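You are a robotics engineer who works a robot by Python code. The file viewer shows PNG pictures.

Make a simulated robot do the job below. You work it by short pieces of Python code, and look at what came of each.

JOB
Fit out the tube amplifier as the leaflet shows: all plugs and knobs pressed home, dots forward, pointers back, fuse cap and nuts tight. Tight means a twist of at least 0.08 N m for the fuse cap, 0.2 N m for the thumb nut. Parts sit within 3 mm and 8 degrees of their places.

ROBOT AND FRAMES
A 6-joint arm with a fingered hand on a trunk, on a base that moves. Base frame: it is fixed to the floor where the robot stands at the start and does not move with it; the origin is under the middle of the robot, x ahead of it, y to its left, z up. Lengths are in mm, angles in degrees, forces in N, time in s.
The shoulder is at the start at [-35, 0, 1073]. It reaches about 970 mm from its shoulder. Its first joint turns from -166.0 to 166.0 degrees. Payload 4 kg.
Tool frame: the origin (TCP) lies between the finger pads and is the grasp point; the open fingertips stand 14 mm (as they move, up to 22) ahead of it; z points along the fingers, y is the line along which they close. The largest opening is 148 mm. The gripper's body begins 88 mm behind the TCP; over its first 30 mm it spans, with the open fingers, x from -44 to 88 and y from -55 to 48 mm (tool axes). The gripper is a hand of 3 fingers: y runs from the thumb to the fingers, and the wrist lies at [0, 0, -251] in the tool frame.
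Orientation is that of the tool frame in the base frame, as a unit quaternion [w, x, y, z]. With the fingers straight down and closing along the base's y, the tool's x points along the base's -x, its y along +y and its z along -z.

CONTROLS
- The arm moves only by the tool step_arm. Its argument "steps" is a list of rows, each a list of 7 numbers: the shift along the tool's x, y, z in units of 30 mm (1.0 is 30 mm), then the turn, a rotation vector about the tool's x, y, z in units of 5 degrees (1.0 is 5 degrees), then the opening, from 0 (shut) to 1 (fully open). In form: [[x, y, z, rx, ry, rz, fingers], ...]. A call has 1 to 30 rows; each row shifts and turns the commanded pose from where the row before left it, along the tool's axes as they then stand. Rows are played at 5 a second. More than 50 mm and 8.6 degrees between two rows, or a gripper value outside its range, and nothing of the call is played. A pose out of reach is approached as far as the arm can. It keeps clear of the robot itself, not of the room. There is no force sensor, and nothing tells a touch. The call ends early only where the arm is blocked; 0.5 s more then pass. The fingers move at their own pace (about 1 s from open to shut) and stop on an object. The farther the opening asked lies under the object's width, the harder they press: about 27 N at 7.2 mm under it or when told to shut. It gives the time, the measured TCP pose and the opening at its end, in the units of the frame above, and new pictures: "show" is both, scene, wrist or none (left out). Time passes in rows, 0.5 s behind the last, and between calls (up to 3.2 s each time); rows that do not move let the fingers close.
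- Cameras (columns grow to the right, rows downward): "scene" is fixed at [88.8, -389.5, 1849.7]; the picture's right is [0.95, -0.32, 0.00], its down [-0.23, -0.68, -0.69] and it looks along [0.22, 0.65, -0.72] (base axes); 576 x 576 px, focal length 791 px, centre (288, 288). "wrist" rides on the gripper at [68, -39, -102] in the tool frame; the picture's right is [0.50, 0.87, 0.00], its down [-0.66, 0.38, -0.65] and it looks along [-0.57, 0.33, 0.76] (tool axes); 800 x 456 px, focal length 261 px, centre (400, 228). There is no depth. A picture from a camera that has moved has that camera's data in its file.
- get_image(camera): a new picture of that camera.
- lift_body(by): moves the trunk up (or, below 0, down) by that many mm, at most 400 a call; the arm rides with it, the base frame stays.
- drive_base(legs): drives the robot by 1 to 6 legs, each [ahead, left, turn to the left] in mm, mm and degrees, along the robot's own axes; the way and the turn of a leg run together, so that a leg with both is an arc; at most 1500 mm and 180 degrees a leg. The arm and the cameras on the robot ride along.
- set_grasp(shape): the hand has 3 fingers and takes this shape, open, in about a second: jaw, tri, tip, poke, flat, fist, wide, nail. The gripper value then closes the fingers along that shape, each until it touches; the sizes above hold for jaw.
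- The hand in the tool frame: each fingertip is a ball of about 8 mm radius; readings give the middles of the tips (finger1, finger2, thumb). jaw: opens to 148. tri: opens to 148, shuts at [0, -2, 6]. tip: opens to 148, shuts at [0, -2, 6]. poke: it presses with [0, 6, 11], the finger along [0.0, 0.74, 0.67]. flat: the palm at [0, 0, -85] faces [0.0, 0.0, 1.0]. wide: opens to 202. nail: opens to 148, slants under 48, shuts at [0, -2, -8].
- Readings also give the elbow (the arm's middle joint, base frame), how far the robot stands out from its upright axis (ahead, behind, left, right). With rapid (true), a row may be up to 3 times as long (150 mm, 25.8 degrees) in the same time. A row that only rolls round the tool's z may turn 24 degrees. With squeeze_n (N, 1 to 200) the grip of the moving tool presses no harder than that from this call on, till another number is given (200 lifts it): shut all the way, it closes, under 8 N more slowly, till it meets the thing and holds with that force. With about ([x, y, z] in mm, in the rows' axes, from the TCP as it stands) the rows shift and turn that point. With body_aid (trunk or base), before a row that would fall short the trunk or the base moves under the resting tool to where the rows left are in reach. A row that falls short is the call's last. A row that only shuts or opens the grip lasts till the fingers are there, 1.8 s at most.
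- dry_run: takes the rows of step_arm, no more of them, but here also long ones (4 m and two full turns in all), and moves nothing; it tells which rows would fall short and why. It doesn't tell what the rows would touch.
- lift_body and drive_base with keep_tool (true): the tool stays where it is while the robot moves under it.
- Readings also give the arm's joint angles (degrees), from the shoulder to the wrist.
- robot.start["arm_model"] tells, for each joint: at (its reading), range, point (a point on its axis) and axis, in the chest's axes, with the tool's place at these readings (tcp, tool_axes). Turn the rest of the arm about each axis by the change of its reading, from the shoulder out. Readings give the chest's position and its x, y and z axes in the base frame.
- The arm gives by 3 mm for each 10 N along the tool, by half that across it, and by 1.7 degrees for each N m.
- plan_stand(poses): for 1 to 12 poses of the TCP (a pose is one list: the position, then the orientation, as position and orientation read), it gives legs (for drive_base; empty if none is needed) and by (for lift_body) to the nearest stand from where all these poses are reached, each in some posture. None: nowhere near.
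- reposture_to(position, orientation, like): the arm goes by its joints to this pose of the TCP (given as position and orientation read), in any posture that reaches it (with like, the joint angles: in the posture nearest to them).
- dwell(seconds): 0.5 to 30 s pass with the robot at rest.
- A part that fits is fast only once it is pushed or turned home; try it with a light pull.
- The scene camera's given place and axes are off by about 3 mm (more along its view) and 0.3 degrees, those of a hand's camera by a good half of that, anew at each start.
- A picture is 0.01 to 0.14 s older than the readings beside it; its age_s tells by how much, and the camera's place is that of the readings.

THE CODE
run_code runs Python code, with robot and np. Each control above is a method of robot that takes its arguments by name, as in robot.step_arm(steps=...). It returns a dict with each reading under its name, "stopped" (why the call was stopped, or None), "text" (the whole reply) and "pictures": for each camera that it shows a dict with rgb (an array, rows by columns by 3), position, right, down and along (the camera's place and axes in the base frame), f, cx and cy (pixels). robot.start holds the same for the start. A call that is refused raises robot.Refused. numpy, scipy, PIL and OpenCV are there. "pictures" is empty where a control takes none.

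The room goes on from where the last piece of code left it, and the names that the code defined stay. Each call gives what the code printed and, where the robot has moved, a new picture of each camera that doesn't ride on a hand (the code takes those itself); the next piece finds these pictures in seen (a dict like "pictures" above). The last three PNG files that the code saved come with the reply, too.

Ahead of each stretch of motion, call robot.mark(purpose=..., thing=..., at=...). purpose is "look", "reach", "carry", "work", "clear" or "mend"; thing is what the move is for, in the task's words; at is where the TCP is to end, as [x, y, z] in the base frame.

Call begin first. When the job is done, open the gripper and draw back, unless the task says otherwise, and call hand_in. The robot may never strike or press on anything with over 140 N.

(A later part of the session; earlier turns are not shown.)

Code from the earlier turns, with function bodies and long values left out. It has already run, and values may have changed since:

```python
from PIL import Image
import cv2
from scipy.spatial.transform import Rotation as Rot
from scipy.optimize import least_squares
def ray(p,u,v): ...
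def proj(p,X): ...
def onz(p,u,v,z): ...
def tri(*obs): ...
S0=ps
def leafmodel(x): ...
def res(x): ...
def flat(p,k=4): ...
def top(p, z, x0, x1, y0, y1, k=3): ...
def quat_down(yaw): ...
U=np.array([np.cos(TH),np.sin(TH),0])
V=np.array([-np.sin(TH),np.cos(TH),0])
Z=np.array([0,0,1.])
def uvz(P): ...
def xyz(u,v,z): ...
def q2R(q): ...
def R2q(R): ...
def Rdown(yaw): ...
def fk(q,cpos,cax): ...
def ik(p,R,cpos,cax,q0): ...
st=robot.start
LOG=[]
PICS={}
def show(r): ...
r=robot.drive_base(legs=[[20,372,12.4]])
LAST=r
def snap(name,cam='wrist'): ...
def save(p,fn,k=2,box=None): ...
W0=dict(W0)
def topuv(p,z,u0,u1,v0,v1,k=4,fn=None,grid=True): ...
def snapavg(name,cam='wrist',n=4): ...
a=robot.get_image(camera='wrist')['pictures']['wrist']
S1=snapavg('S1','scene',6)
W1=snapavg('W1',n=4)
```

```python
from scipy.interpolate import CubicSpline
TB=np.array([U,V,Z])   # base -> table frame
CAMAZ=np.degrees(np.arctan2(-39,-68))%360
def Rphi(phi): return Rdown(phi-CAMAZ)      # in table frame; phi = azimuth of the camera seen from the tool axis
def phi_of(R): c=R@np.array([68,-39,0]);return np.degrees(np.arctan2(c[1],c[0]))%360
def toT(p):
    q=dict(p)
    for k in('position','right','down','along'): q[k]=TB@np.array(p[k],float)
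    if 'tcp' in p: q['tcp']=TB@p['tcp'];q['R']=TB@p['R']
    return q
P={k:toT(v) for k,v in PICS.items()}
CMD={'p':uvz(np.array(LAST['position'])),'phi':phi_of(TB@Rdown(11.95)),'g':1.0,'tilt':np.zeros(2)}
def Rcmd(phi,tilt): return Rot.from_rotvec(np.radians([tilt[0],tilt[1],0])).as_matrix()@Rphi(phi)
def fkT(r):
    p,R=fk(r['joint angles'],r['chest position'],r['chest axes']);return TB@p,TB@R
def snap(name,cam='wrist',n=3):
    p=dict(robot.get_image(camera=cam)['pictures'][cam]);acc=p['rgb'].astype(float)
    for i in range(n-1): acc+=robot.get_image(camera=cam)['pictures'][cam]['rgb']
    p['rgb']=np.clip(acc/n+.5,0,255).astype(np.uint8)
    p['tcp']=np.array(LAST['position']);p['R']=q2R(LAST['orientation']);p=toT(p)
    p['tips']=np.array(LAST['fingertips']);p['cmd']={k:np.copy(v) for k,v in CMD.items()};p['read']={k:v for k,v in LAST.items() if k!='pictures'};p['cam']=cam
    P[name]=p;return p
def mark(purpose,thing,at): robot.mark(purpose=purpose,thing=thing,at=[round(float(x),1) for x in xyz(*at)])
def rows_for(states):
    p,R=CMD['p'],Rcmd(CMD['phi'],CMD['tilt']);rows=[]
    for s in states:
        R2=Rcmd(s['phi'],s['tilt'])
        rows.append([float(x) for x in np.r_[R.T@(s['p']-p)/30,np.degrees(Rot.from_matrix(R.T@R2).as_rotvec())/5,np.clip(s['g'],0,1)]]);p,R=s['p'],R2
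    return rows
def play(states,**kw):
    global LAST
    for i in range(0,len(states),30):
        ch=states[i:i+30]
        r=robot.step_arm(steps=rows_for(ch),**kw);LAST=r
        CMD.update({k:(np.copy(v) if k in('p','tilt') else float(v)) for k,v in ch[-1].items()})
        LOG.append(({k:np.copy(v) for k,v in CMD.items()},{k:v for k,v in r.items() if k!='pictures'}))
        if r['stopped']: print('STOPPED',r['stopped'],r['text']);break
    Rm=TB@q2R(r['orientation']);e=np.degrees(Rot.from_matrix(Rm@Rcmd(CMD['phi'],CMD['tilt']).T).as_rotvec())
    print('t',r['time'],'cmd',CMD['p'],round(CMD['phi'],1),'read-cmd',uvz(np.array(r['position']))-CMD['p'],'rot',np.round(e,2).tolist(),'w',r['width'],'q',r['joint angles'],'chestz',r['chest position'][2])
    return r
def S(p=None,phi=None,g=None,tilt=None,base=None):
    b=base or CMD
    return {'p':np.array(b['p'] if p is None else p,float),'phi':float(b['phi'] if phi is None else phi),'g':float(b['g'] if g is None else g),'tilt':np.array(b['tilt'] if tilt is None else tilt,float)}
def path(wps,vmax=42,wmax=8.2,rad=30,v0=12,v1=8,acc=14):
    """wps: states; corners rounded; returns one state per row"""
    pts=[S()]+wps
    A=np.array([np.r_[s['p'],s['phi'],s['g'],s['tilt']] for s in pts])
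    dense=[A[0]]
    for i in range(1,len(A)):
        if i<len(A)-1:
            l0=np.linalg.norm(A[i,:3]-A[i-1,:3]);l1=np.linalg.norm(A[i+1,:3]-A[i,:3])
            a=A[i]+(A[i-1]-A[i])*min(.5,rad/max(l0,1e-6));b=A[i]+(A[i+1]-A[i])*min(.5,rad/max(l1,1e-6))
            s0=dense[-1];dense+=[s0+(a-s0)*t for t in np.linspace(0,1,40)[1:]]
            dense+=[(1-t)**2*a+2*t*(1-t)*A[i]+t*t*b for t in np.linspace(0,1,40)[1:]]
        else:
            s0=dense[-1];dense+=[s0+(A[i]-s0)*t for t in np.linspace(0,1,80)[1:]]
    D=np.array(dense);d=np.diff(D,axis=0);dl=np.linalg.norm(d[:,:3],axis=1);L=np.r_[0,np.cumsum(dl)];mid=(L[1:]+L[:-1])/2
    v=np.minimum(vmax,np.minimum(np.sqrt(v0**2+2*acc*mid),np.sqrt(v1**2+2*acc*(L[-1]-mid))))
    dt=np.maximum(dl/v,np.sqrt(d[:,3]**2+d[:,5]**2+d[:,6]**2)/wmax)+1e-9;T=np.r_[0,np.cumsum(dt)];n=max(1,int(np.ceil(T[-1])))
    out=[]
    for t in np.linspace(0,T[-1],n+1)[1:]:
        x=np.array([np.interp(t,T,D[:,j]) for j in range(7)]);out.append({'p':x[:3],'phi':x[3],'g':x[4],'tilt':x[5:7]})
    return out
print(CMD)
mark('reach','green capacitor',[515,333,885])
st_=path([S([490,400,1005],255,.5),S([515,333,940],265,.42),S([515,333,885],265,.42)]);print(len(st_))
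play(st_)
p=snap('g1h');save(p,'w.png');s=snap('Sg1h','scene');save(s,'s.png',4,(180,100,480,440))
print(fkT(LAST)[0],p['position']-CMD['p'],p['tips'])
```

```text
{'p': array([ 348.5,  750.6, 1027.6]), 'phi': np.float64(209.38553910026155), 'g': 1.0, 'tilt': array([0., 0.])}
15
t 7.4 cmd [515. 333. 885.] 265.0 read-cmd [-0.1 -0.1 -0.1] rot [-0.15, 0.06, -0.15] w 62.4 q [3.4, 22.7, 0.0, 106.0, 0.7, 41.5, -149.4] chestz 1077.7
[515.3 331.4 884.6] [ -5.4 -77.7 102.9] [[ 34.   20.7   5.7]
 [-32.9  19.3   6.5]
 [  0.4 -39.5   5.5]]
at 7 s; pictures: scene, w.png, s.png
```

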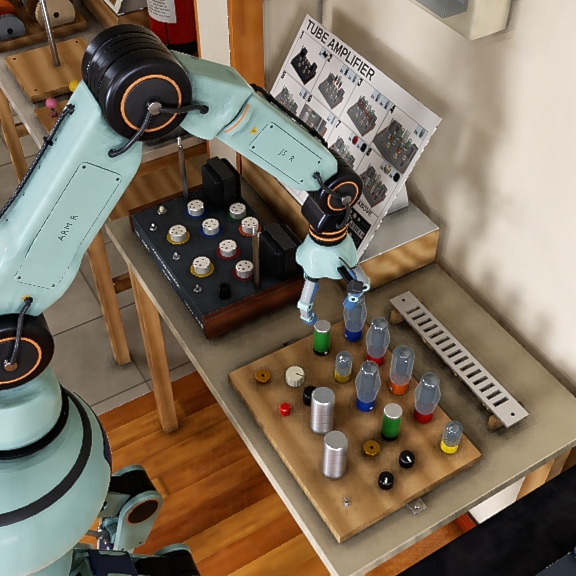

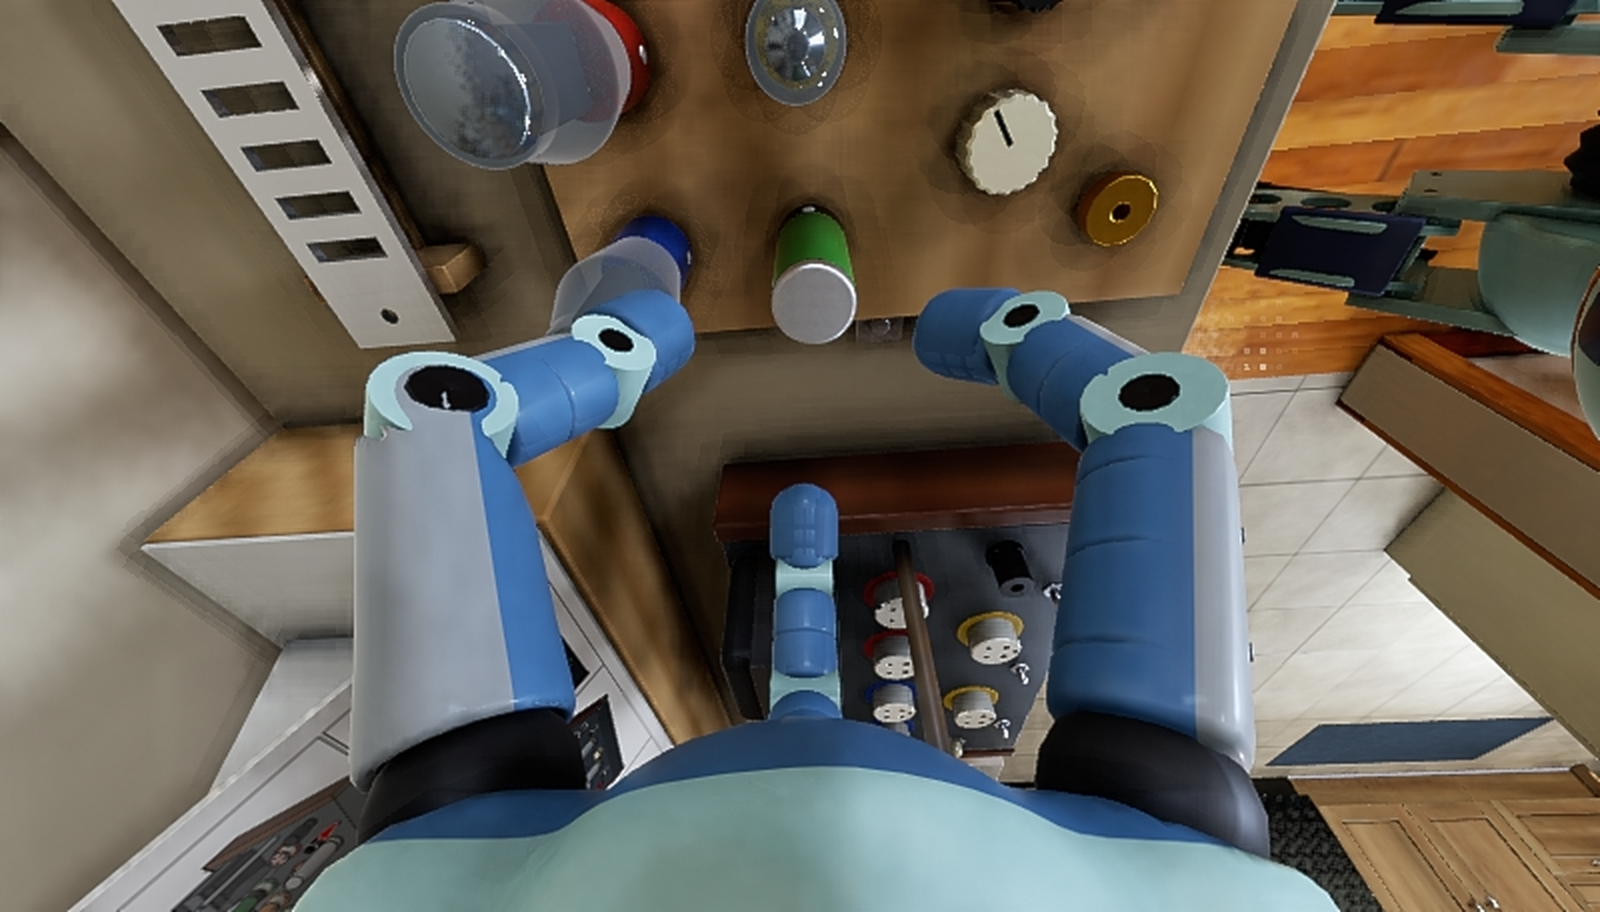

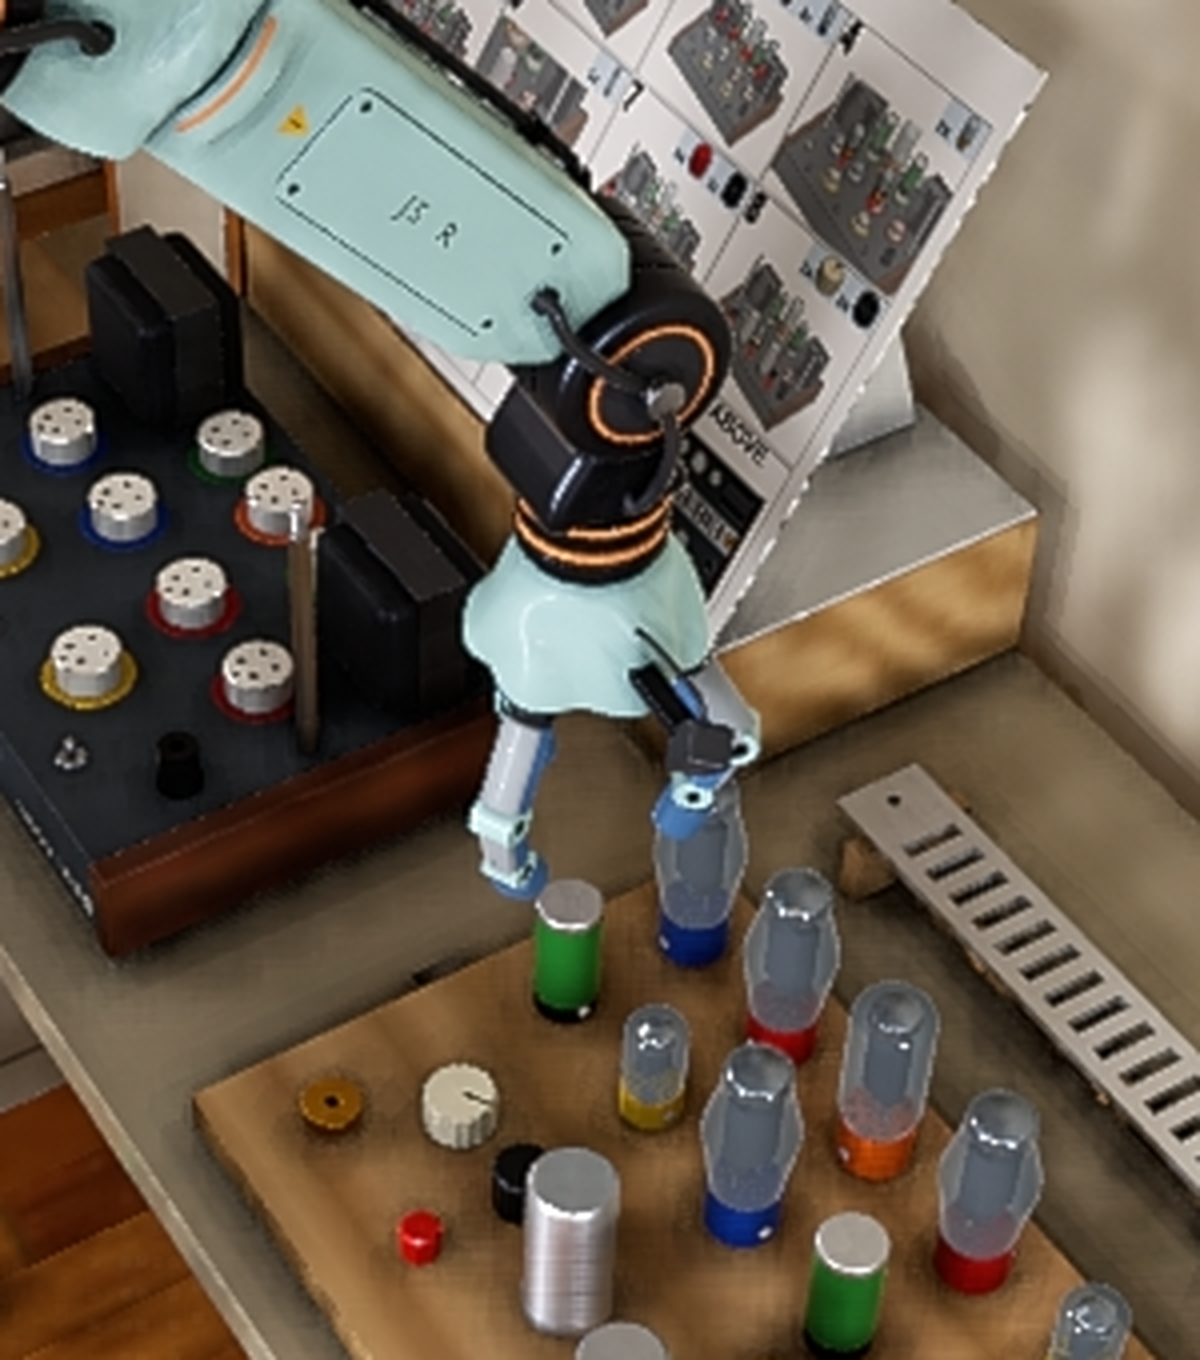

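```python
from scipy import ndimage as ndi
def gray(p):
    if '_g' not in p: p['_g']=p['rgb'].astype(np.float32).mean(2)
    return p['_g']
def samp(img,uv,order=cv2.INTER_CUBIC):
    uv=np.asarray(uv,np.float32);sh=uv.shape[:-1];uv=uv.reshape(-1,sh[-1],2) if len(sh)>1 else uv[None]
    o=cv2.remap(img,uv[...,0]-.5,uv[...,1]-.5,order,borderMode=cv2.BORDER_CONSTANT);return o.reshape(sh+o.shape[2:])
def topv(p,z,u0,u1,v0,v1,k=4,fn=None,img=None):
    us=u1-(np.arange(int((u1-u0)*k))+.5)/k;vs=v1-(np.arange(int((v1-v0)*k))+.5)/k
    Vv,Uu=np.meshgrid(vs,us);im=samp(p['rgb'] if img is None else img,proj(p,np.stack([Uu,Vv,np.full_like(Uu,z)],-1)))
    if fn: Image.fromarray(im).save(fn)
    return im
def blob(p,X,r=3.2,sign=-1,it=3):
    """centroid of a dark (sign -1) blob on the level plane through X; returns pixel, contrast"""
    X=np.array(X,float);g=np.arange(-r,r+.01,r/10);a,b=np.meshgrid(g,g,indexing='ij');m=a*a+b*b<=r*r;ring=m&(a*a+b*b>=(.8*r)**2)
    for i in range(it):
        I=samp(gray(p),proj(p,X+np.stack([a,b,0*a],-1)));bg=np.median(I[ring]);w=np.clip(sign*(I-bg),0,None)*m;c=w.max()
        w=np.clip(w-.2*c,0,None);w=np.minimum(w,.5*c)
        if w.sum()<=0: return None,0,0
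        X=X+np.array([(w*a).sum(),(w*b).sum(),0])/w.sum()
    return proj(p,X),c,bg
HP=np.array([[-5.85,5.85],[-5.85,-5.85],[5.85,5.85],[5.85,-5.85],[-12.3,0]])
SOCK={'yR':[411.3,587.7],'yL':[411,690.8],'b1':[475.3,741.3],'b2':[475.5,675.9],'r1':[475.5,603],'r2':[475.5,537.5],'gL':[543.7,689],'or':[543.6,639.9],'gR':[543.6,590.8]}
ZS=810.5
def find_sock(p,c,z,search=5):
    g=np.arange(-15-search,15+search+.01,.5);a,b=np.meshgrid(g,g,indexing='ij')
    uv=proj(p,np.stack([a+c[0],b+c[1],0*a+z],-1));h,w=p['rgb'].shape[:2]
    cc=proj(p,[c[0],c[1],z])
    if not(8<cc[0]<w-8 and 8<cc[1]<h-8) or (np.array([c[0],c[1],z])-p['position'])@p['along']<20: return None,0
    I=samp(gray(p),uv);g2=np.arange(-14,14.01,.5);a2,b2=np.meshgrid(g2,g2,indexing='ij');T=np.ones_like(a2,np.float32)
    for h_,r in zip(HP,[2.2,2.2,1.8,1.8,1.4]): T-=np.exp(-((a2-h_[0])**2+(b2-h_[1])**2)/(r*r)).astype(np.float32)
    M=(a2**2+b2**2<13.5**2).astype(np.float32)
    R=np.nan_to_num(cv2.matchTemplate(I,T,cv2.TM_CCOEFF_NORMED,mask=M),posinf=0,neginf=0);i,j=np.unravel_index(R.argmax(),R.shape)
    return np.array([c[0]+g[i]+14,c[1]+g[j]+14]),R.max()
def sock_obs(p,search=5,thr=.6,names=None,verbose=False):
    out=[]
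    for k,c in SOCK.items():
        if names and k not in names: continue
        c2,sc=find_sock(p,c,ZS,search)
        if verbose: print(k,c2,round(float(sc),2))
        if sc<thr: continue
        for i,h in enumerate(HP[:4]):
            px,con,bg=blob(p,np.r_[c2+h,ZS],3.8)
            if px is not None and con>35 and bg>120 and np.linalg.norm(onz(p,*px,ZS)[:2]-c2-h)<1.2: out.append((k,i,px))
    return out
for n in('S1','W0','W1','g1h'):
    if n=='S1': P['S1']=toT(S1)
    if n=='W1': P['W1']=toT(W1)
    print(n);P[n]['so']=sock_obs(P[n],8,verbose=True);print(len(P[n]['so']))
p=P['g1h'];s=P['Sg1h']
for a,b in [((1148,390),(520,828)),((1020,315),(522,878))]:
    X,e=tri((p,a[0]/2,a[1]/2),(s,b[0]/4+180,b[1]/4+100));Y=p['R'].T@(X-p['tcp']);print(Y,np.hypot(*Y[:2]),e)
```

```text
S1
yR [414.8 590.7] 0.86
yL [415.  694.8] 0.9
b1 [479.3 744.8] 0.86
b2 [479.  678.4] 0.88
r1 [478.5 606.5] 0.88
r2 [478.5 540. ] 0.87
gL [547.2 692.5] 0.9
or [547.1 642.4] 0.86
gR [534.6 597.8] 0.18
31
W0
yR [403.8 580.2] 0.28
yL [411.  694.3] 0.12
b1 [482.3 747.3] 0.05
b2 [467.  683.4] 0.09
r1 [475.  605.5] 0.91
r2 [475.  539.5] 0.84
gL [549.7 685.5] -0.01
or [543.1 641.4] 0.78
gR [543.1 591.8] 0.2
11
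W1
yR [411.8 587.2] 0.92
yL [412.  692.3] 0.93
b1 [476.8 742.8] 0.87
b2 [476.5 675.9] 0.94
r1 [475.  605.5] 0.21
r2 [476.5 536.5] 0.83
gL [545.2 690. ] 0.94
or [545.1 639.4] 0.94
gR [545.1 586.8] 0.19
28
g1h
yR [408.3 589.2] 0.9
yL [408.5 693.3] 0.87
b1 [470.8 746.8] 0.18
b2 [472.5 677.4] 0.84
r1 [473.  605.5] 0.66
r2 [473.  539.5] 0.37
gL [534.7 691.5] 0.06
or [552.6 642.9] 0.2
gR [534.6 585.3] 0.09
16
[ 56.1  19.2 -45. ] 59.26248921788616 [0.7, 0.7]
[49.1 18.5 -9. ] 52.468342181538596 [0.3, 0.3]
at 7 s; pictures: none, as the robot has not moved
```

```python
def camR(p): return np.array([p['right'],p['down'],p['along']]).T
def orth(R): u,_,vt=np.linalg.svd(R);return u@vt
for n in P:
    P[n].setdefault('raw',(np.array(P[n]['position']),orth(camR(P[n]))))
P['W1']['cmd']={'p':np.array([348.5,750.6,1027.6]),'phi':209.3855,'tilt':np.zeros(2)}
HE_R0=orth(P['g1h']['R'].T@camR(P['g1h']));HE_t0=np.array([67.,-38.7,-102.7])
def setcam(p,pos,R): p['position']=np.array(pos);p['right'],p['down'],p['along']=R[:,0],R[:,1],R[:,2]
def rv(x): return Rot.from_rotvec(np.radians(x)).as_matrix()
LM={}  # name -> initial xyz
OBS=[] # (view, name, px)
def addlm(name,obs,dark=None):
    if name not in LM:
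        LM[name]=tri(*[(P[n],*px) for n,px in obs])[0]
    for n,px in obs:
        px=np.array(px,float)
        if dark: px=blob(P[n],onz(P[n],*px,LM[name][2]),dark)[0]
        OBS.append((n,name,px))
addlm('nutL',[('S1',(245+143/8,285+722/8)),('W0',(150+1499/6,10+609/6)),('g1h',(1121/2,212/2))],5)
addlm('plL',[('S1',(245+1268/8,285+121/8)),('W0',(150+1274/6,10+1524/6)),('g1h',(389/2,316/2)),('W1',(95/2,329/2))],5.5)
addlm('g1top',[('S1',(245+619/8,285+328/8)),('W0',(150+1366/6,10+1180/6)),('g1h',(814/2,301/2))])
addlm('bFL',[('S1',(685/3,1125/3)),('W0',(886/2,160/2)),('g1h',(1176/2,293/2))])
addlm('plBL',[('S1',(245+1308/8,285+45/8)),('W0',(150+1301/6,10+1576/6)),('g1h',(361/2,348/2)),('W1',(127/2,361/2))])
addlm('creamin',[('S1',(245+408/8,285+708/8)),('W0',(150+1324/6,10+790/6)),('g1h',(1010/2,145/2))])
addlm('postLtip',[('S1',(120+469/8,130+62/8)),('W1',(110+1317/5,1306/5))])
BA={'he':np.zeros(6),'amp':np.array([ZS,0.]),'hp':np.array([5.85])}
def cmdpose(p): c=p['cmd'];return np.array(c['p']),Rcmd(c['phi'],c['tilt'])
def holepos(k,i,sock=None,amp=None,hp=None):
    sock=SOCK if sock is None else sock;amp=BA['amp'] if amp is None else amp;hp=BA['hp'][0] if hp is None else hp
    a=np.radians(amp[1]);h=HP[i]/5.85*hp
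    return np.array([sock[k][0]+np.cos(a)*h[0]-np.sin(a)*h[1],sock[k][1]+np.sin(a)*h[0]+np.cos(a)*h[1],amp[0]])
def runBA(views,verbose=True):
    global ZS
    sk=list(SOCK);lk=list(LM)
    x0=np.r_[BA['he'],BA['amp'],BA['hp'],np.ravel([SOCK[k] for k in sk]),np.ravel([LM[k] for k in lk]),np.ravel([P[n].get('d',np.zeros(6)) for n in views])]
    def unpack(x):
        he=x[:6];amp=x[6:8];hp=x[8];o=9;sock=dict(zip(sk,x[o:o+2*len(sk)].reshape(-1,2)));o+=2*len(sk);lm=dict(zip(lk,x[o:o+3*len(lk)].reshape(-1,3)));o+=3*len(lk)
        return he,amp,hp,sock,lm,dict(zip(views,x[o:].reshape(-1,6)))
    def cam(n,he,d):
        p=P[n]
        if n[0]=='S': return p['raw'][0]+d[:3],rv(d[3:])@p['raw'][1]
        t,R=cmdpose(p) if 'cmd' in p else (p['tcp'],p['R'])
        R=rv(d[3:])@R;return t+d[:3]+R@(HE_t0+he[:3]),R@rv(he[3:])@HE_R0
    def f(x,rep=False):
        he,amp,hp,sock,lm,ds=unpack(x);r=[he[:3]/2,he[3:]/.2]
        for k in sk: r.append((sock[k]-np.array(SOCK[k]))/20)
        r.append([(sock['gR']+sock['gL']-2*sock['or'])[0]/.3,(sock['gR']+sock['gL']-2*sock['or'])[1]/.3])
        for k in lk: r.append((lm[k]-LM[k])/50)
        for n in views:
            d=ds[n];p=P[n];pos,R=cam(n,he,d)
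            sp,sr=(4,.35) if n[0]=='S' else ((.5,.12) if 'cmd' in p else (2.5,.25))
            r+=[d[:3]/sp,d[3:]/sr]
            X=[holepos(k,i,sock,amp,hp) for k,i,_ in p.get('so',[])]+[lm[o[1]] for o in OBS if o[0]==n]
            px=[o[2] for o in p.get('so',[])]+[o[2] for o in OBS if o[0]==n]
            if not X: continue
            Y=(np.array(X)-pos)@R;e=Y[:,:2]/Y[:,2:]*p['f']+[p['cx'],p['cy']]-np.array(px)
            r.append(e.ravel()/.3)
            if rep: print(n,'d',np.round(d,2).tolist(),'rms',round(float(np.sqrt((e**2).mean())),2),len(e),[(o[1],np.round(ee,1).tolist()) for o,ee in zip([o for o in OBS if o[0]==n],e[len(p.get('so',[])):]) if np.abs(ee).max()>.7])
        return np.concatenate(r)
    s=least_squares(f,x0,loss='soft_l1',f_scale=2,x_scale='jac',max_nfev=40)
    he,amp,hp,sock,lm,ds=unpack(s.x)
    if verbose: f(s.x,True)
    BA.update(he=he,amp=amp,hp=np.array([hp]));SOCK.update(sock);LM.update(lm);ZS=amp[0]
    for n in views: P[n]['d']=ds[n];setcam(P[n],*cam(n,he,ds[n]))
    if verbose: print('he',np.round(he,2).tolist(),'amp',np.round(amp,2).tolist(),round(hp,2));print({k:np.round(v,1).tolist() for k,v in SOCK.items()});print({k:np.round(v,1).tolist() for k,v in LM.items()})
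VIEWS=['S1','W0','W1','g1h'];runBA(VIEWS)
```

```text
S1 d [-1.27, -0.38, -1.47, -0.04, 0.01, 0.13] rms 0.16 38 [('bFL', [-0.8, 0.1])]
W0 d [-0.24, 0.5, -1.13, 0.08, -0.06, -0.13] rms 0.45 17 [('bFL', [0.3, 2.5])]
W1 d [-0.09, -0.04, 0.04, 0.04, 0.01, -0.02] rms 0.09 31 []
g1h d [0.14, 0.03, 0.03, -0.05, 0.02, -0.0] rms 0.14 22 []
he [0.09, -2.07, -0.37, -0.12, 0.14, 0.17] amp [812.4, -0.12] 5.74
{'yR': [409.3, 586.7], 'yL': [409.5, 690.5], 'b1': [473.3, 740.4], 'b2': [473.1, 674.5], 'r1': [473.1, 602.5], 'r2': [473.2, 536.7], 'gL': [541.2, 688.4], 'or': [541.1, 638.4], 'gR': [541.0, 588.4]}
{'nutL': [390.4, 326.1, 771.6], 'plL': [699.3, 342.1, 773.8], 'g1top': [512.0, 329.7, 822.0], 'bFL': [344.6, 369.9, 754.5], 'plBL': [721.9, 356.0, 773.7], 'creamin': [439.3, 298.2, 775.9], 'postLtip': [472.3, 786.5, 947.3]}
at 7 s; pictures: none, as the robot has not moved
```

```python
OBS=[o for o in OBS if o[1]!='bFL'];LM.pop('bFL')
def circ(c,r,tilt=(0,0),a0=0,a1=360,n=72):
    a=np.radians(np.linspace(a0,a1,n));return np.array(c)+(np.stack([r*np.cos(a),r*np.sin(a),0*a],-1))@rv([tilt[0],tilt[1],0]).T
def crop(p,ctr,hw,hh,k,curves=(),pts=(),gam=1):
    x0,y0=int(ctr[0]-hw),int(ctr[1]-hh)
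    im=np.array(Image.fromarray(p['rgb']).crop((x0,y0,x0+2*hw,y0+2*hh)).resize((2*hw*k,2*hh*k),Image.BICUBIC))
    if gam!=1: im=(255*(im/255.)**gam).astype(np.uint8)
    for c in curves:
        q=(proj(p,c)-[x0,y0])*k-.5
        for x in q: cv2.circle(im,(int(round(x[0])),int(round(x[1]))),1,(255,0,255),-1)
    for X in pts:
        x=(proj(p,X)-[x0,y0])*k-.5;cv2.drawMarker(im,(int(round(x[0])),int(round(x[1]))),(0,255,255),cv2.MARKER_CROSS,9,1)
    print('crop origin',x0,y0,'k',k)
    return im
def hcat(ims,fn='w.png'):
    h=max(i.shape[0] for i in ims);Image.fromarray(np.hstack([np.pad(i,((0,h-i.shape[0]),(0,4),(0,0))) for i in ims])).save(fn)
c=LM['g1top'];cur=[circ(c,13),circ([c[0],c[1],760],14)]
hcat([crop(P['g1h'],proj(P['g1h'],c-[0,0,20]),35,45,10,cur,gam=.7),crop(P['S1'],proj(P['S1'],c-[0,0,30]),16,22,20,cur,gam=.7),crop(P['W0'],proj(P['W0'],c-[0,0,30]),20,28,16,cur,gam=.7)])
```

```text
crop origin 371 94 k 10
crop origin 306 315 k 20
crop origin 358 167 k 16
at 7 s; pictures: w.png
```

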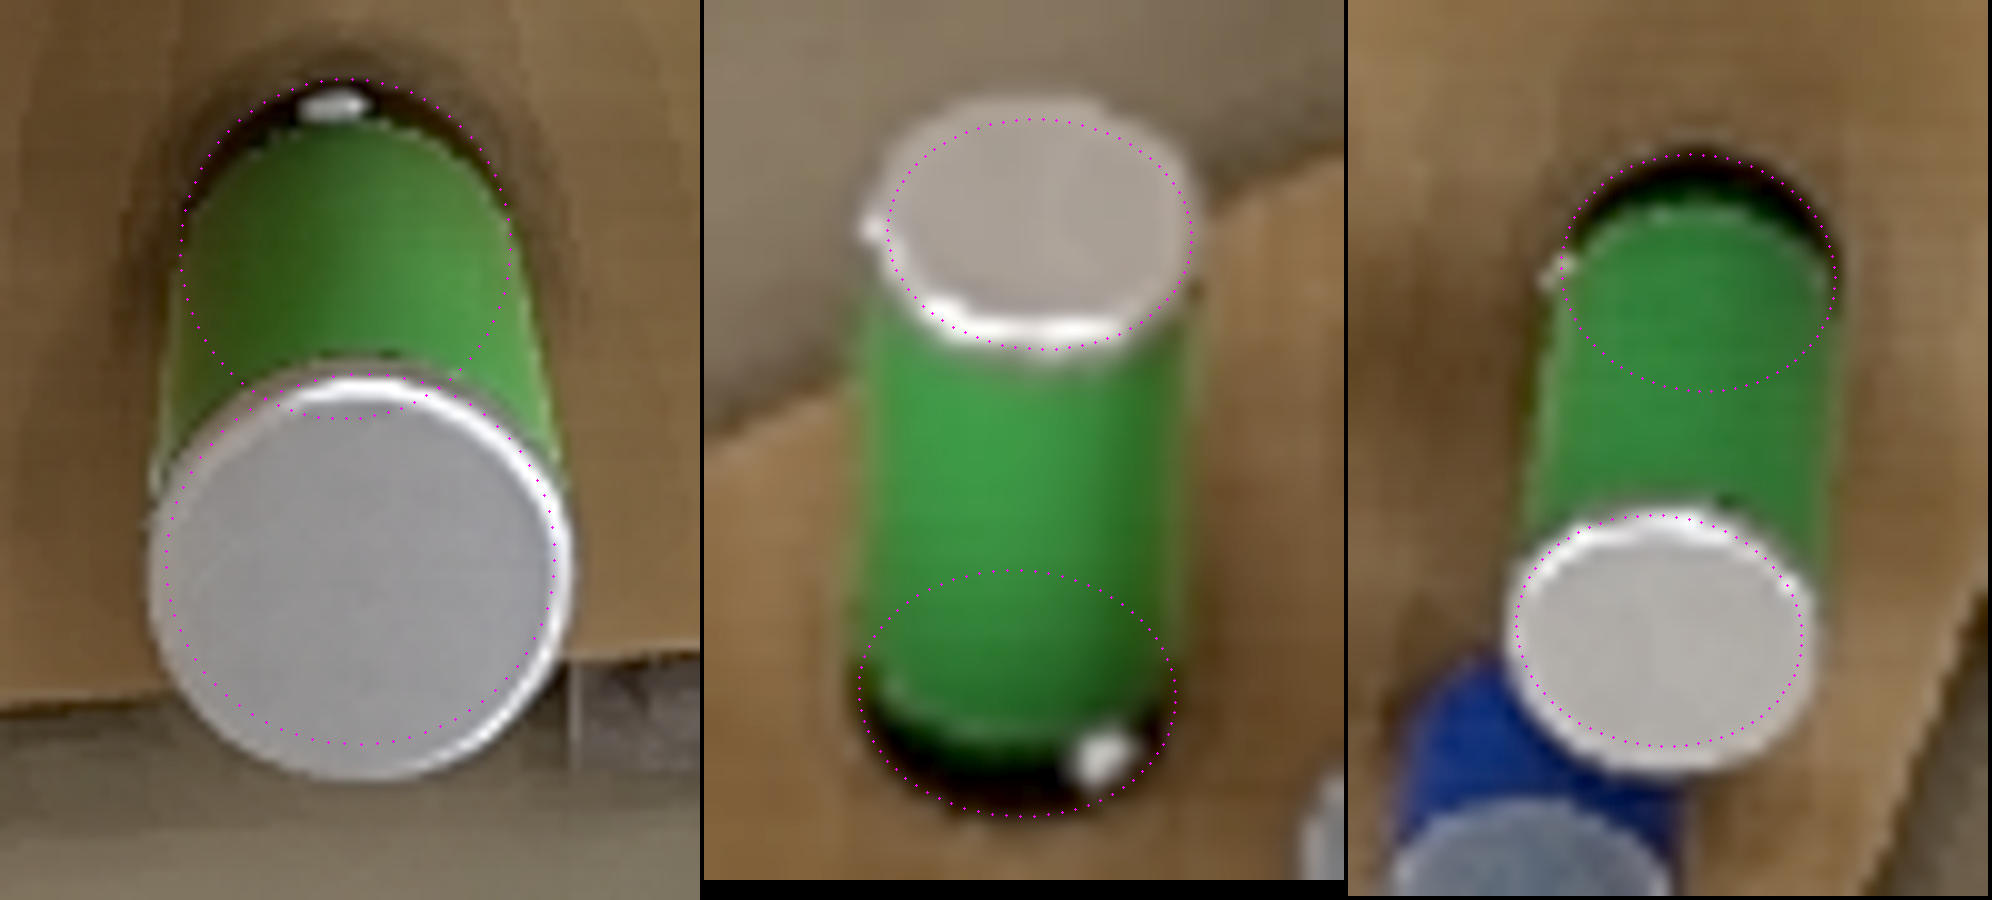

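```python
def rgbf(p):
    if '_f' not in p: p['_f']=np.sqrt(p['rgb'].astype(np.float32)/255)*255
    return p['_f']
def feat_pts(p,pose,feats,dims):
    """pose: x,y,z,tx,ty ; feats: ('c',r,h,a0,a1) arcs, angles from the direction toward the camera; ('s',r,h0,h1) side lines"""
    c=np.array(pose[:3]);Rt=rv([pose[3],pose[4],0]);cl=Rt.T@(p['position']-c);az=np.arctan2(cl[1],cl[0]);D=np.hypot(*cl[:2])
    g=lambda v:dims[v] if isinstance(v,str) else v
    A=[];Tn=[]
    for f in feats:
        if f[0]=='c':
            a=az+np.radians(np.arange(f[3],f[4]+.1,6));r=g(f[1]);A.append(np.stack([r*np.cos(a),r*np.sin(a),0*a+g(f[2])],-1));Tn.append(np.stack([-np.sin(a),np.cos(a),0*a],-1))
        else:
            r=g(f[1]);b=np.arccos(min(1,r/D))
            for sg in (f[4] if len(f)>4 else (1,-1)):
                h=np.linspace(g(f[2]),g(f[3]),14);a=az+sg*b;A.append(np.stack([0*h+r*np.cos(a),0*h+r*np.sin(a),h],-1));Tn.append(np.tile([0,0,1.],(14,1)))
    return c+np.vstack(A)@Rt.T,np.vstack(Tn)@Rt.T
def edge_search(p,X,Tn,rng):
    q=proj(p,X);t=proj(p,X+.1*Tn)-q;t/=np.linalg.norm(t,axis=1)[:,None];n=np.stack([-t[:,1],t[:,0]],-1)
    s=np.arange(-rng-.5,rng+.51,.125);I=0
    for o in(-.7,0,.7): I=I+samp(rgbf(p),q[:,None]+n[:,None]*s[None,:,None]+t[:,None]*o)/3
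    G=np.linalg.norm(I[:,8:]-I[:,:-8],axis=2);s=s[4:-4];G=ndi.gaussian_filter1d(G,2,axis=1,mode='nearest')
    j=(G*np.exp(-.5*(s/(rng*1.2))**2)).argmax(1)
    for _ in range(8):
        jl=np.clip(j-1,0,len(s)-1);jr=np.clip(j+1,0,len(s)-1);ar=np.arange(len(j));j=np.where(G[ar,jl]>G[ar,j],jl,np.where(G[ar,jr]>G[ar,j],jr,j))
    ok=(j>0)&(j<len(s)-1)&(G[ar,j]>9)
    return q+n*s[j][:,None],n,ok
def fitrev(views,pose,dims,freedims=(),sig=(5,5,5,.01,.01),rngs=(3,2,1.5,1.2),pivot=None,verbose=True):
    """views: list of (picture, feats)"""
    pose0=np.array(pose,float);x=np.r_[pose0,[dims[k] for k in freedims]];sig=np.array(sig,float)
    def un(x): d=dict(dims);d.update(zip(freedims,x[5:]));return x[:5],d
    for rng in rngs:
        po,d=un(x);E=[edge_search(p,*feat_pts(p,po,f,d),rng) for p,f in views]
        def f_(x,prior=True):
            po,d=un(x);r=[(((proj(p,feat_pts(p,po,f,d)[0])-q)*n).sum(1)*ok)/.6 for (p,f),(q,n,ok) in zip(views,E)]
            if not prior: return r
            return np.concatenate(r)
        def g_(x):
            r=f_(x);r=np.sign(r)*np.sqrt(np.log1p(r*r*1.5)/1.5);dp=x[:5]-pose0
            if pivot is not None: dp=dp.copy();dp[:3]+=(rv([x[3],x[4],0])-rv([pose0[3],pose0[4],0]))@[0,0,pivot]
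            return np.r_[r,dp/sig,(x[5:]-[dims[k] for k in freedims])/4]
        x=least_squares(g_,x,x_scale='jac').x
    po,d=un(x)
    if verbose: print('fit',np.round(po,2).tolist(),{k:round(float(d[k]),2) for k in freedims},'med px',[round(float(np.median(np.abs(r[e[2]])))*.6,2) for r,e in zip(f_(x,False),E)],'n',[(int(e[2].sum()),len(e[2])) for e in E])
    return po,d
def dot_angle(p,pose,r,h,az0,rng=25,hr=5,verbose=True):
    Rt=rv([pose[3],pose[4],0]);a=np.radians(az0+np.arange(-rng,rng+.1,.5));hh=h+np.arange(-hr,hr+.01,.25);A,H=np.meshgrid(a,hh)
    X=np.array(pose[:3])+np.stack([r*np.cos(A),r*np.sin(A),H],-1)@Rt.T
    I=samp(p['rgb'].min(2).astype(np.float32),proj(p,X));bg=np.median(I);w=np.clip(I-bg-.4*(I.max()-bg),0,.35*(I.max()-bg))
    lab,n=ndi.label(w>0);w=w*(lab==lab[np.unravel_index(I.argmax(),I.shape)])
    o=np.degrees((w*A).sum()/w.sum()),(w*H).sum()/w.sum()
    if verbose: print('dot',np.round(o,1).tolist(),'contrast',round(float(I.max()-bg)),'width deg',(w.sum(0)>0).sum()*.5)
    return o
GF=[('c','r','H',80,280),('c','r',0,-66,66),('s','r',8,55)]
po,GD=fitrev([(P[n],GF) for n in('g1h','S1','W0')],[512,329.7,760,0,0],{'r':14,'H':63},('r','H'))
for n in('g1h','S1'): dot_angle(P[n],po,GD['r']+.3,4,262,hr=4)
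fitrev([(P['g1h'],GF)],po,GD,sig=(5,5,.01,.01,.01));fitrev([(P['g1h'],GF)],po,GD,sig=(5,5,.01,3,3));
G1=po
```

```text
fit [512.07, 330.09, 759.97, 0.0, -0.0] {'r': 14.25, 'H': 64.1} med px [0.19, 0.31, 0.11] n [(79, 85), (75, 85), (80, 85)]
dot [267.9, 7.1] contrast 173 width deg 18.0
dot [268.1, 6.0] contrast 169 width deg 21.0
fit [512.09, 330.17, 759.97, 0.0, -0.0] {} med px [0.18] n [(80, 85)]
fit [512.13, 330.21, 759.97, 0.07, -0.04] {} med px [0.18] n [(81, 85)]
at 7 s; pictures: none, as the robot has not moved
```

```python
for a,b in [((833,395),(1005,1128)),((915,365),(997,1182)),((693,242),(1262,1240)),((770,425),(1052,1075))]:
    print(tri((P['S1'],a[0]/8+120,a[1]/8+130),(P['W1'],b[0]/5+110,b[1]/5)))
def predcam(p):
    t,R=cmdpose(p);setcam(p,t+R@(HE_t0+BA['he'][:3]),R@rv(BA['he'][3:])@HE_R0);return p
def wsnap(name,n=3):
    p=snap(name,n=n);p['raw']=(np.array(p['position']),orth(camR(p)));return predcam(p)
def ssnap(name,n=4):
    p=snap(name,'scene',n);setcam(p,P['S1']['position'],camR(P['S1']));return p
mark('reach','green capacitor',[512.1,330.1,818])
play(path([S([512.1,330.1,845],240,.3),S([512.1,330.1,818],238,.3)],rad=12,v1=6))
p=wsnap('g1a');fitrev([(p,GF)],G1,GD,sig=(5,5,.01,.01,.01))
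print(p['raw'][0]-p['position'],p['tips'])
save(p,'w.png',3,(200,40,600,340))
```

```text
(array([529.7, 717.3, 870.4]), [0.2, 0.2])
(array([554.4, 721.4, 866.4]), [0.2, 0.2])
(array([529.9, 790.9, 872.1]), [2.7, 2.7])
(array([514.3, 722.9, 862.8]), [0.5, 0.5])
t 8.8 cmd [512.1 330.1 818. ] 238.0 read-cmd [ 0.1 -0.4 -0.9] rot [-0.03, 0.23, 0.19] w 44.5 q [3.8, 29.9, 0.0, 107.3, 1.0, 33.3, -123.4] chestz 1077.7
fit [512.65, 330.4, 759.97, -0.0, -0.0] {} med px [0.21] n [(79, 85)]
[0.9 1.7 0.3] [[ 26.3  15.    6.7]
 [-25.9  15.1   5.8]
 [ -0.7 -30.2   5.9]]
at 9 s; pictures: scene, w.png
```

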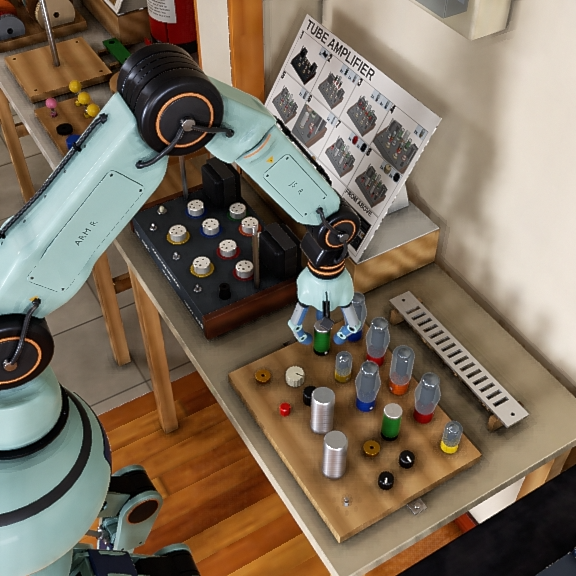

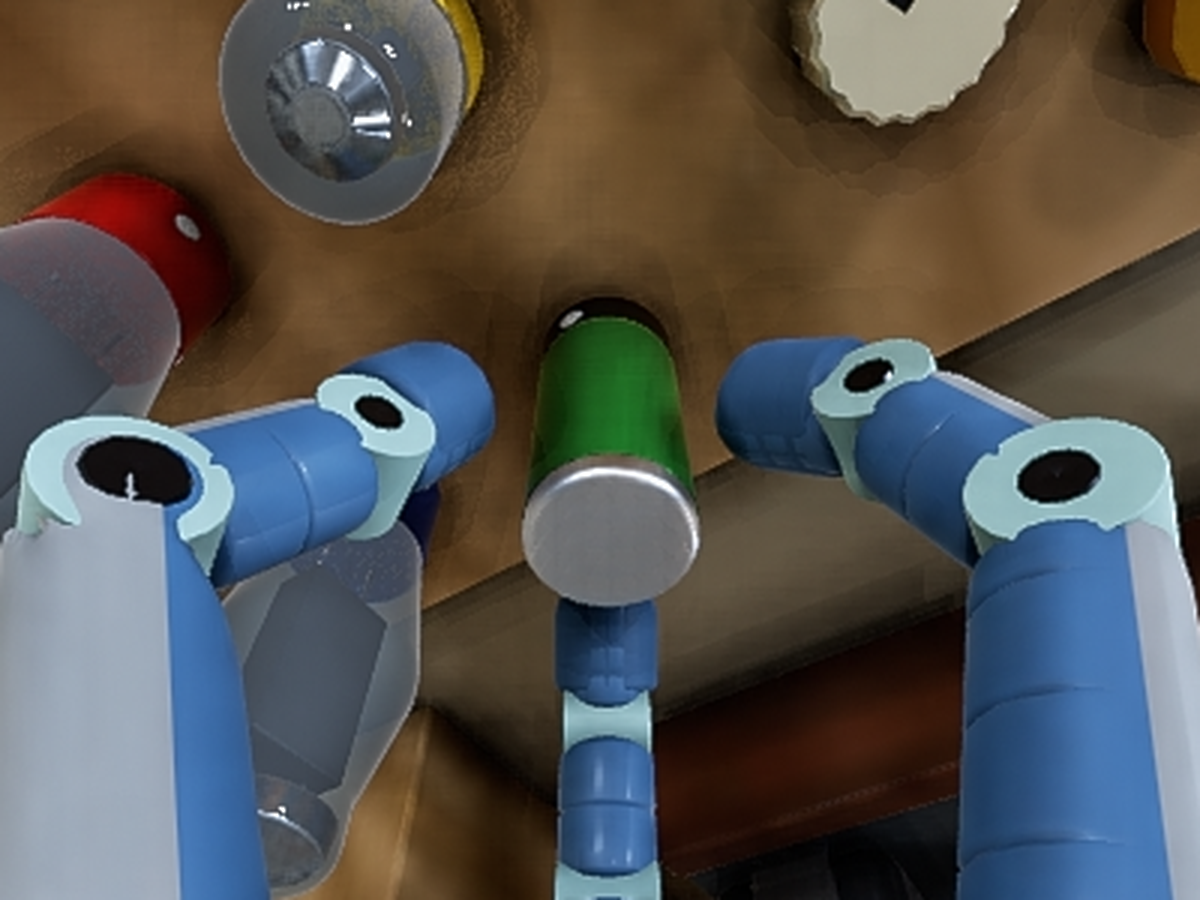

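```python
play([S(g=0)],squeeze_n=27)
p=wsnap('g1b');po,_=fitrev([(p,GF)],G1,GD,sig=(5,5,.01,3,3));dot_angle(p,po,GD['r']+.3,6.5,268,hr=4)
po,_=fitrev([(P['g1a'],GF)],G1,GD,sig=(5,5,.01,3,3));dot_angle(P['g1a'],po,GD['r']+.3,6.5,268,hr=4)
print(p['raw'][0]-p['position'],p['tips'])
save(p,'w.png',3,(250,90,550,300))
```

```text
t 10.5 cmd [512.1 330.1 818. ] 238.0 read-cmd [ 0.2 -0.5 -0.8] rot [-0.14, 0.21, -0.22] w 26.0 q [3.8, 29.9, 0.0, 107.3, 0.9, 33.3, -123.0] chestz 1077.7
fit [513.28, 330.83, 759.97, -1.17, 0.6] {} med px [0.16] n [(67, 85)]
dot [266.9, 6.9] contrast 186 width deg 21.5
fit [512.78, 330.3, 759.96, -0.15, -0.2] {} med px [0.2] n [(82, 85)]
dot [268.4, 7.1] contrast 172 width deg 21.0
[ 0.9  1.6 -0.2] [[ 16.1   8.4   4.6]
 [-16.6  11.    4.7]
 [  0.5 -17.7   4.1]]
at 11 s; pictures: scene, w.png
```

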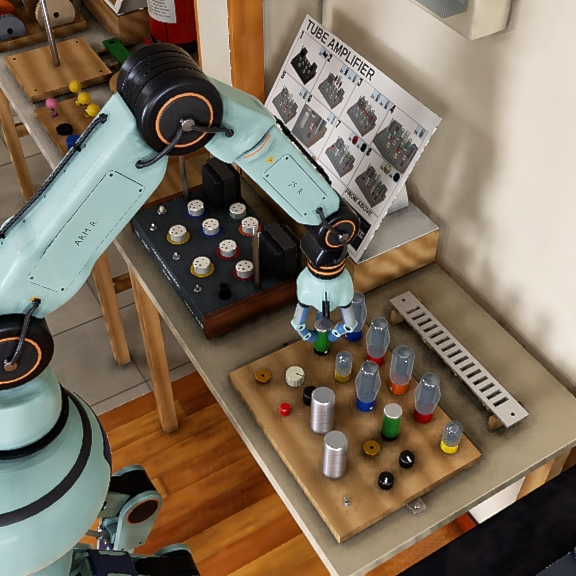

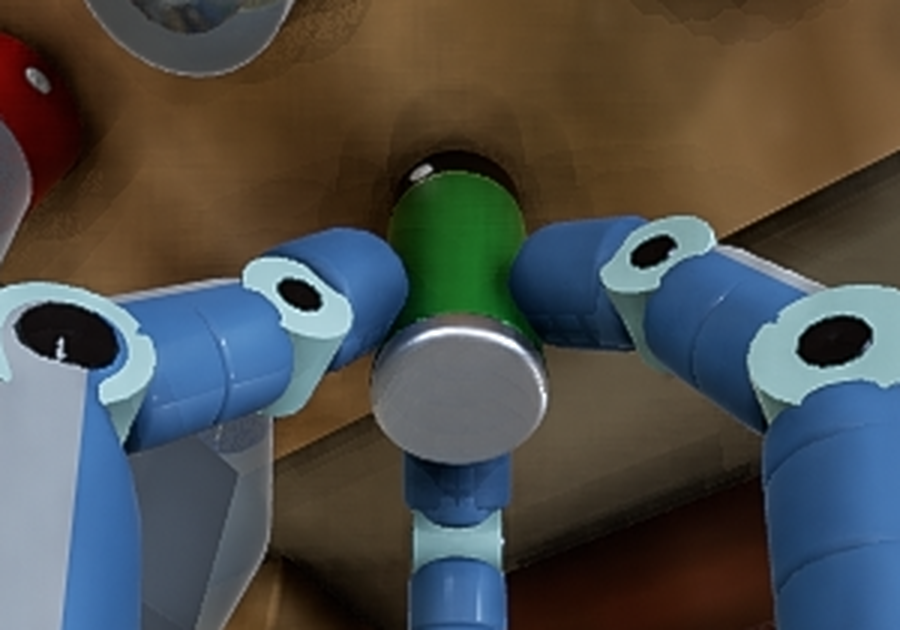

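```python
GF2=[('c','rt','H',80,280),('c','rb',0,-66,66),('s','r',8,36)]
poa,GD2=fitrev([(P['g1a'],GF2),(P['g1h'],GF2)],G1,{'rt':14.2,'rb':14.1,'r':14.2,'H':64.1},('rt','rb','r','H'),sig=(5,5,.01,.01,.01))
poa,_=fitrev([(P['g1a'],GF2)],G1,GD2,sig=(5,5,5,3,3))
pob,_=fitrev([(P['g1b'],GF2)],G1+[0,0,1.5,0,0],GD2,sig=(5,5,5,3,3))
pob,_=fitrev([(P['g1b'],GF2)],poa+[0,0,1.5,0,0],GD2,sig=(.4,.4,3,2,2),pivot=52)
def inhand(p,pose,az=0):
    t,R=cmdpose(p);return R.T@(np.array(pose[:3])-t),R.T@rv([pose[3],pose[4],0])@rv([0,0,az])
def held_pose(ih,c=None):
    c=c or CMD;t,R=np.array(c['p']),Rcmd(c['phi'],c['tilt']);Rw=R@ih[1];z=Rw[:,2];tilt=np.degrees([-z[1],z[0]]);Rz_=rv([tilt[0],tilt[1],0]).T@Rw
    return np.r_[t+R@ih[0],tilt],np.degrees(np.arctan2(Rz_[1,0],Rz_[0,0]))%360
IH=inhand(P['g1b'],pob,267.5);print(IH[0])
tgt=np.r_[SOCK['gR'],ZS+24-IH[0][2]*-1];print(tgt)
mark('carry','green capacitor',[*SOCK['gR'],ZS+IH[0][2]])
st_=path([S([512.1,330.1,900],232),S([530,420,990],205),S([541,540,990],170),S([*SOCK['gR'],950],152),S(tgt,150)],rad=35,v0=6);print(len(st_),[np.round(s['p']).tolist() for s in st_])
```

```text
fit [512.19, 329.72, 759.97, -0.0, -0.0] {'rt': 13.93, 'rb': 13.63, 'r': 14.34, 'H': 65.37} med px [0.16, 0.19] n [(80, 85), (84, 85)]
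fit [512.42, 329.89, 759.58, -0.14, -0.05] {} med px [0.11] n [(80, 85)]
fit [512.7, 330.04, 760.81, -0.38, 0.22] {} med px [0.11] n [(64, 85)]
fit [512.64, 329.91, 761.27, -0.08, -0.0] {} med px [0.11] n [(63, 85)]
[-0.4 -0.4 56.7]
[541.  588.4 893.1]
15 [[512.0, 330.0, 831.0], [512.0, 330.0, 857.0], [513.0, 335.0, 895.0], [518.0, 358.0, 928.0], [523.0, 385.0, 955.0], [528.0, 412.0, 978.0], [532.0, 439.0, 989.0], [534.0, 466.0, 990.0], [537.0, 494.0, 990.0], [539.0, 521.0, 989.0], [541.0, 546.0, 981.0], [541.0, 569.0, 966.0], [541.0, 587.0, 936.0], [541.0, 588.0, 908.0], [541.0, 588.0, 893.0]]
at 11 s; pictures: none, as the robot has not moved
```

```python
play(st_)
p=wsnap('g1c');print(p['raw'][0]-p['position'],p['tips'])
p['so']=sock_obs(p,4,verbose=True);print(len(p['so']))
save(p,'w.png',2)
s=ssnap('Sg1c');save(s,'s.png',6,(190,120,340,290))
```

```text
t 14.0 cmd [541.  588.4 893.1] 150.0 read-cmd [ 0.6 -0.2  0.1] rot [-0.03, 0.16, 0.15] w 26.3 q [-24.7, 31.4, 0.0, 89.2, -5.3, 50.8, -3.1] chestz 1077.7
[ 2.4  0.3 -0.8] [[ 17.    9.    5.3]
 [-17.4  10.9   5.2]
 [  0.5 -17.7   4.1]]
yR None 0.0
yL None 0.0
b1 None 0.0
b2 None 0.0
r1 [473.1 602.5] 0.89
r2 [473.2 536.7] 0.89
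gL [541.2 687.9] 0.88
or [541.1 637.9] 0.89
gR [541.  588.4] 0.23
16
at 14 s; pictures: scene, w.png, s.png
```

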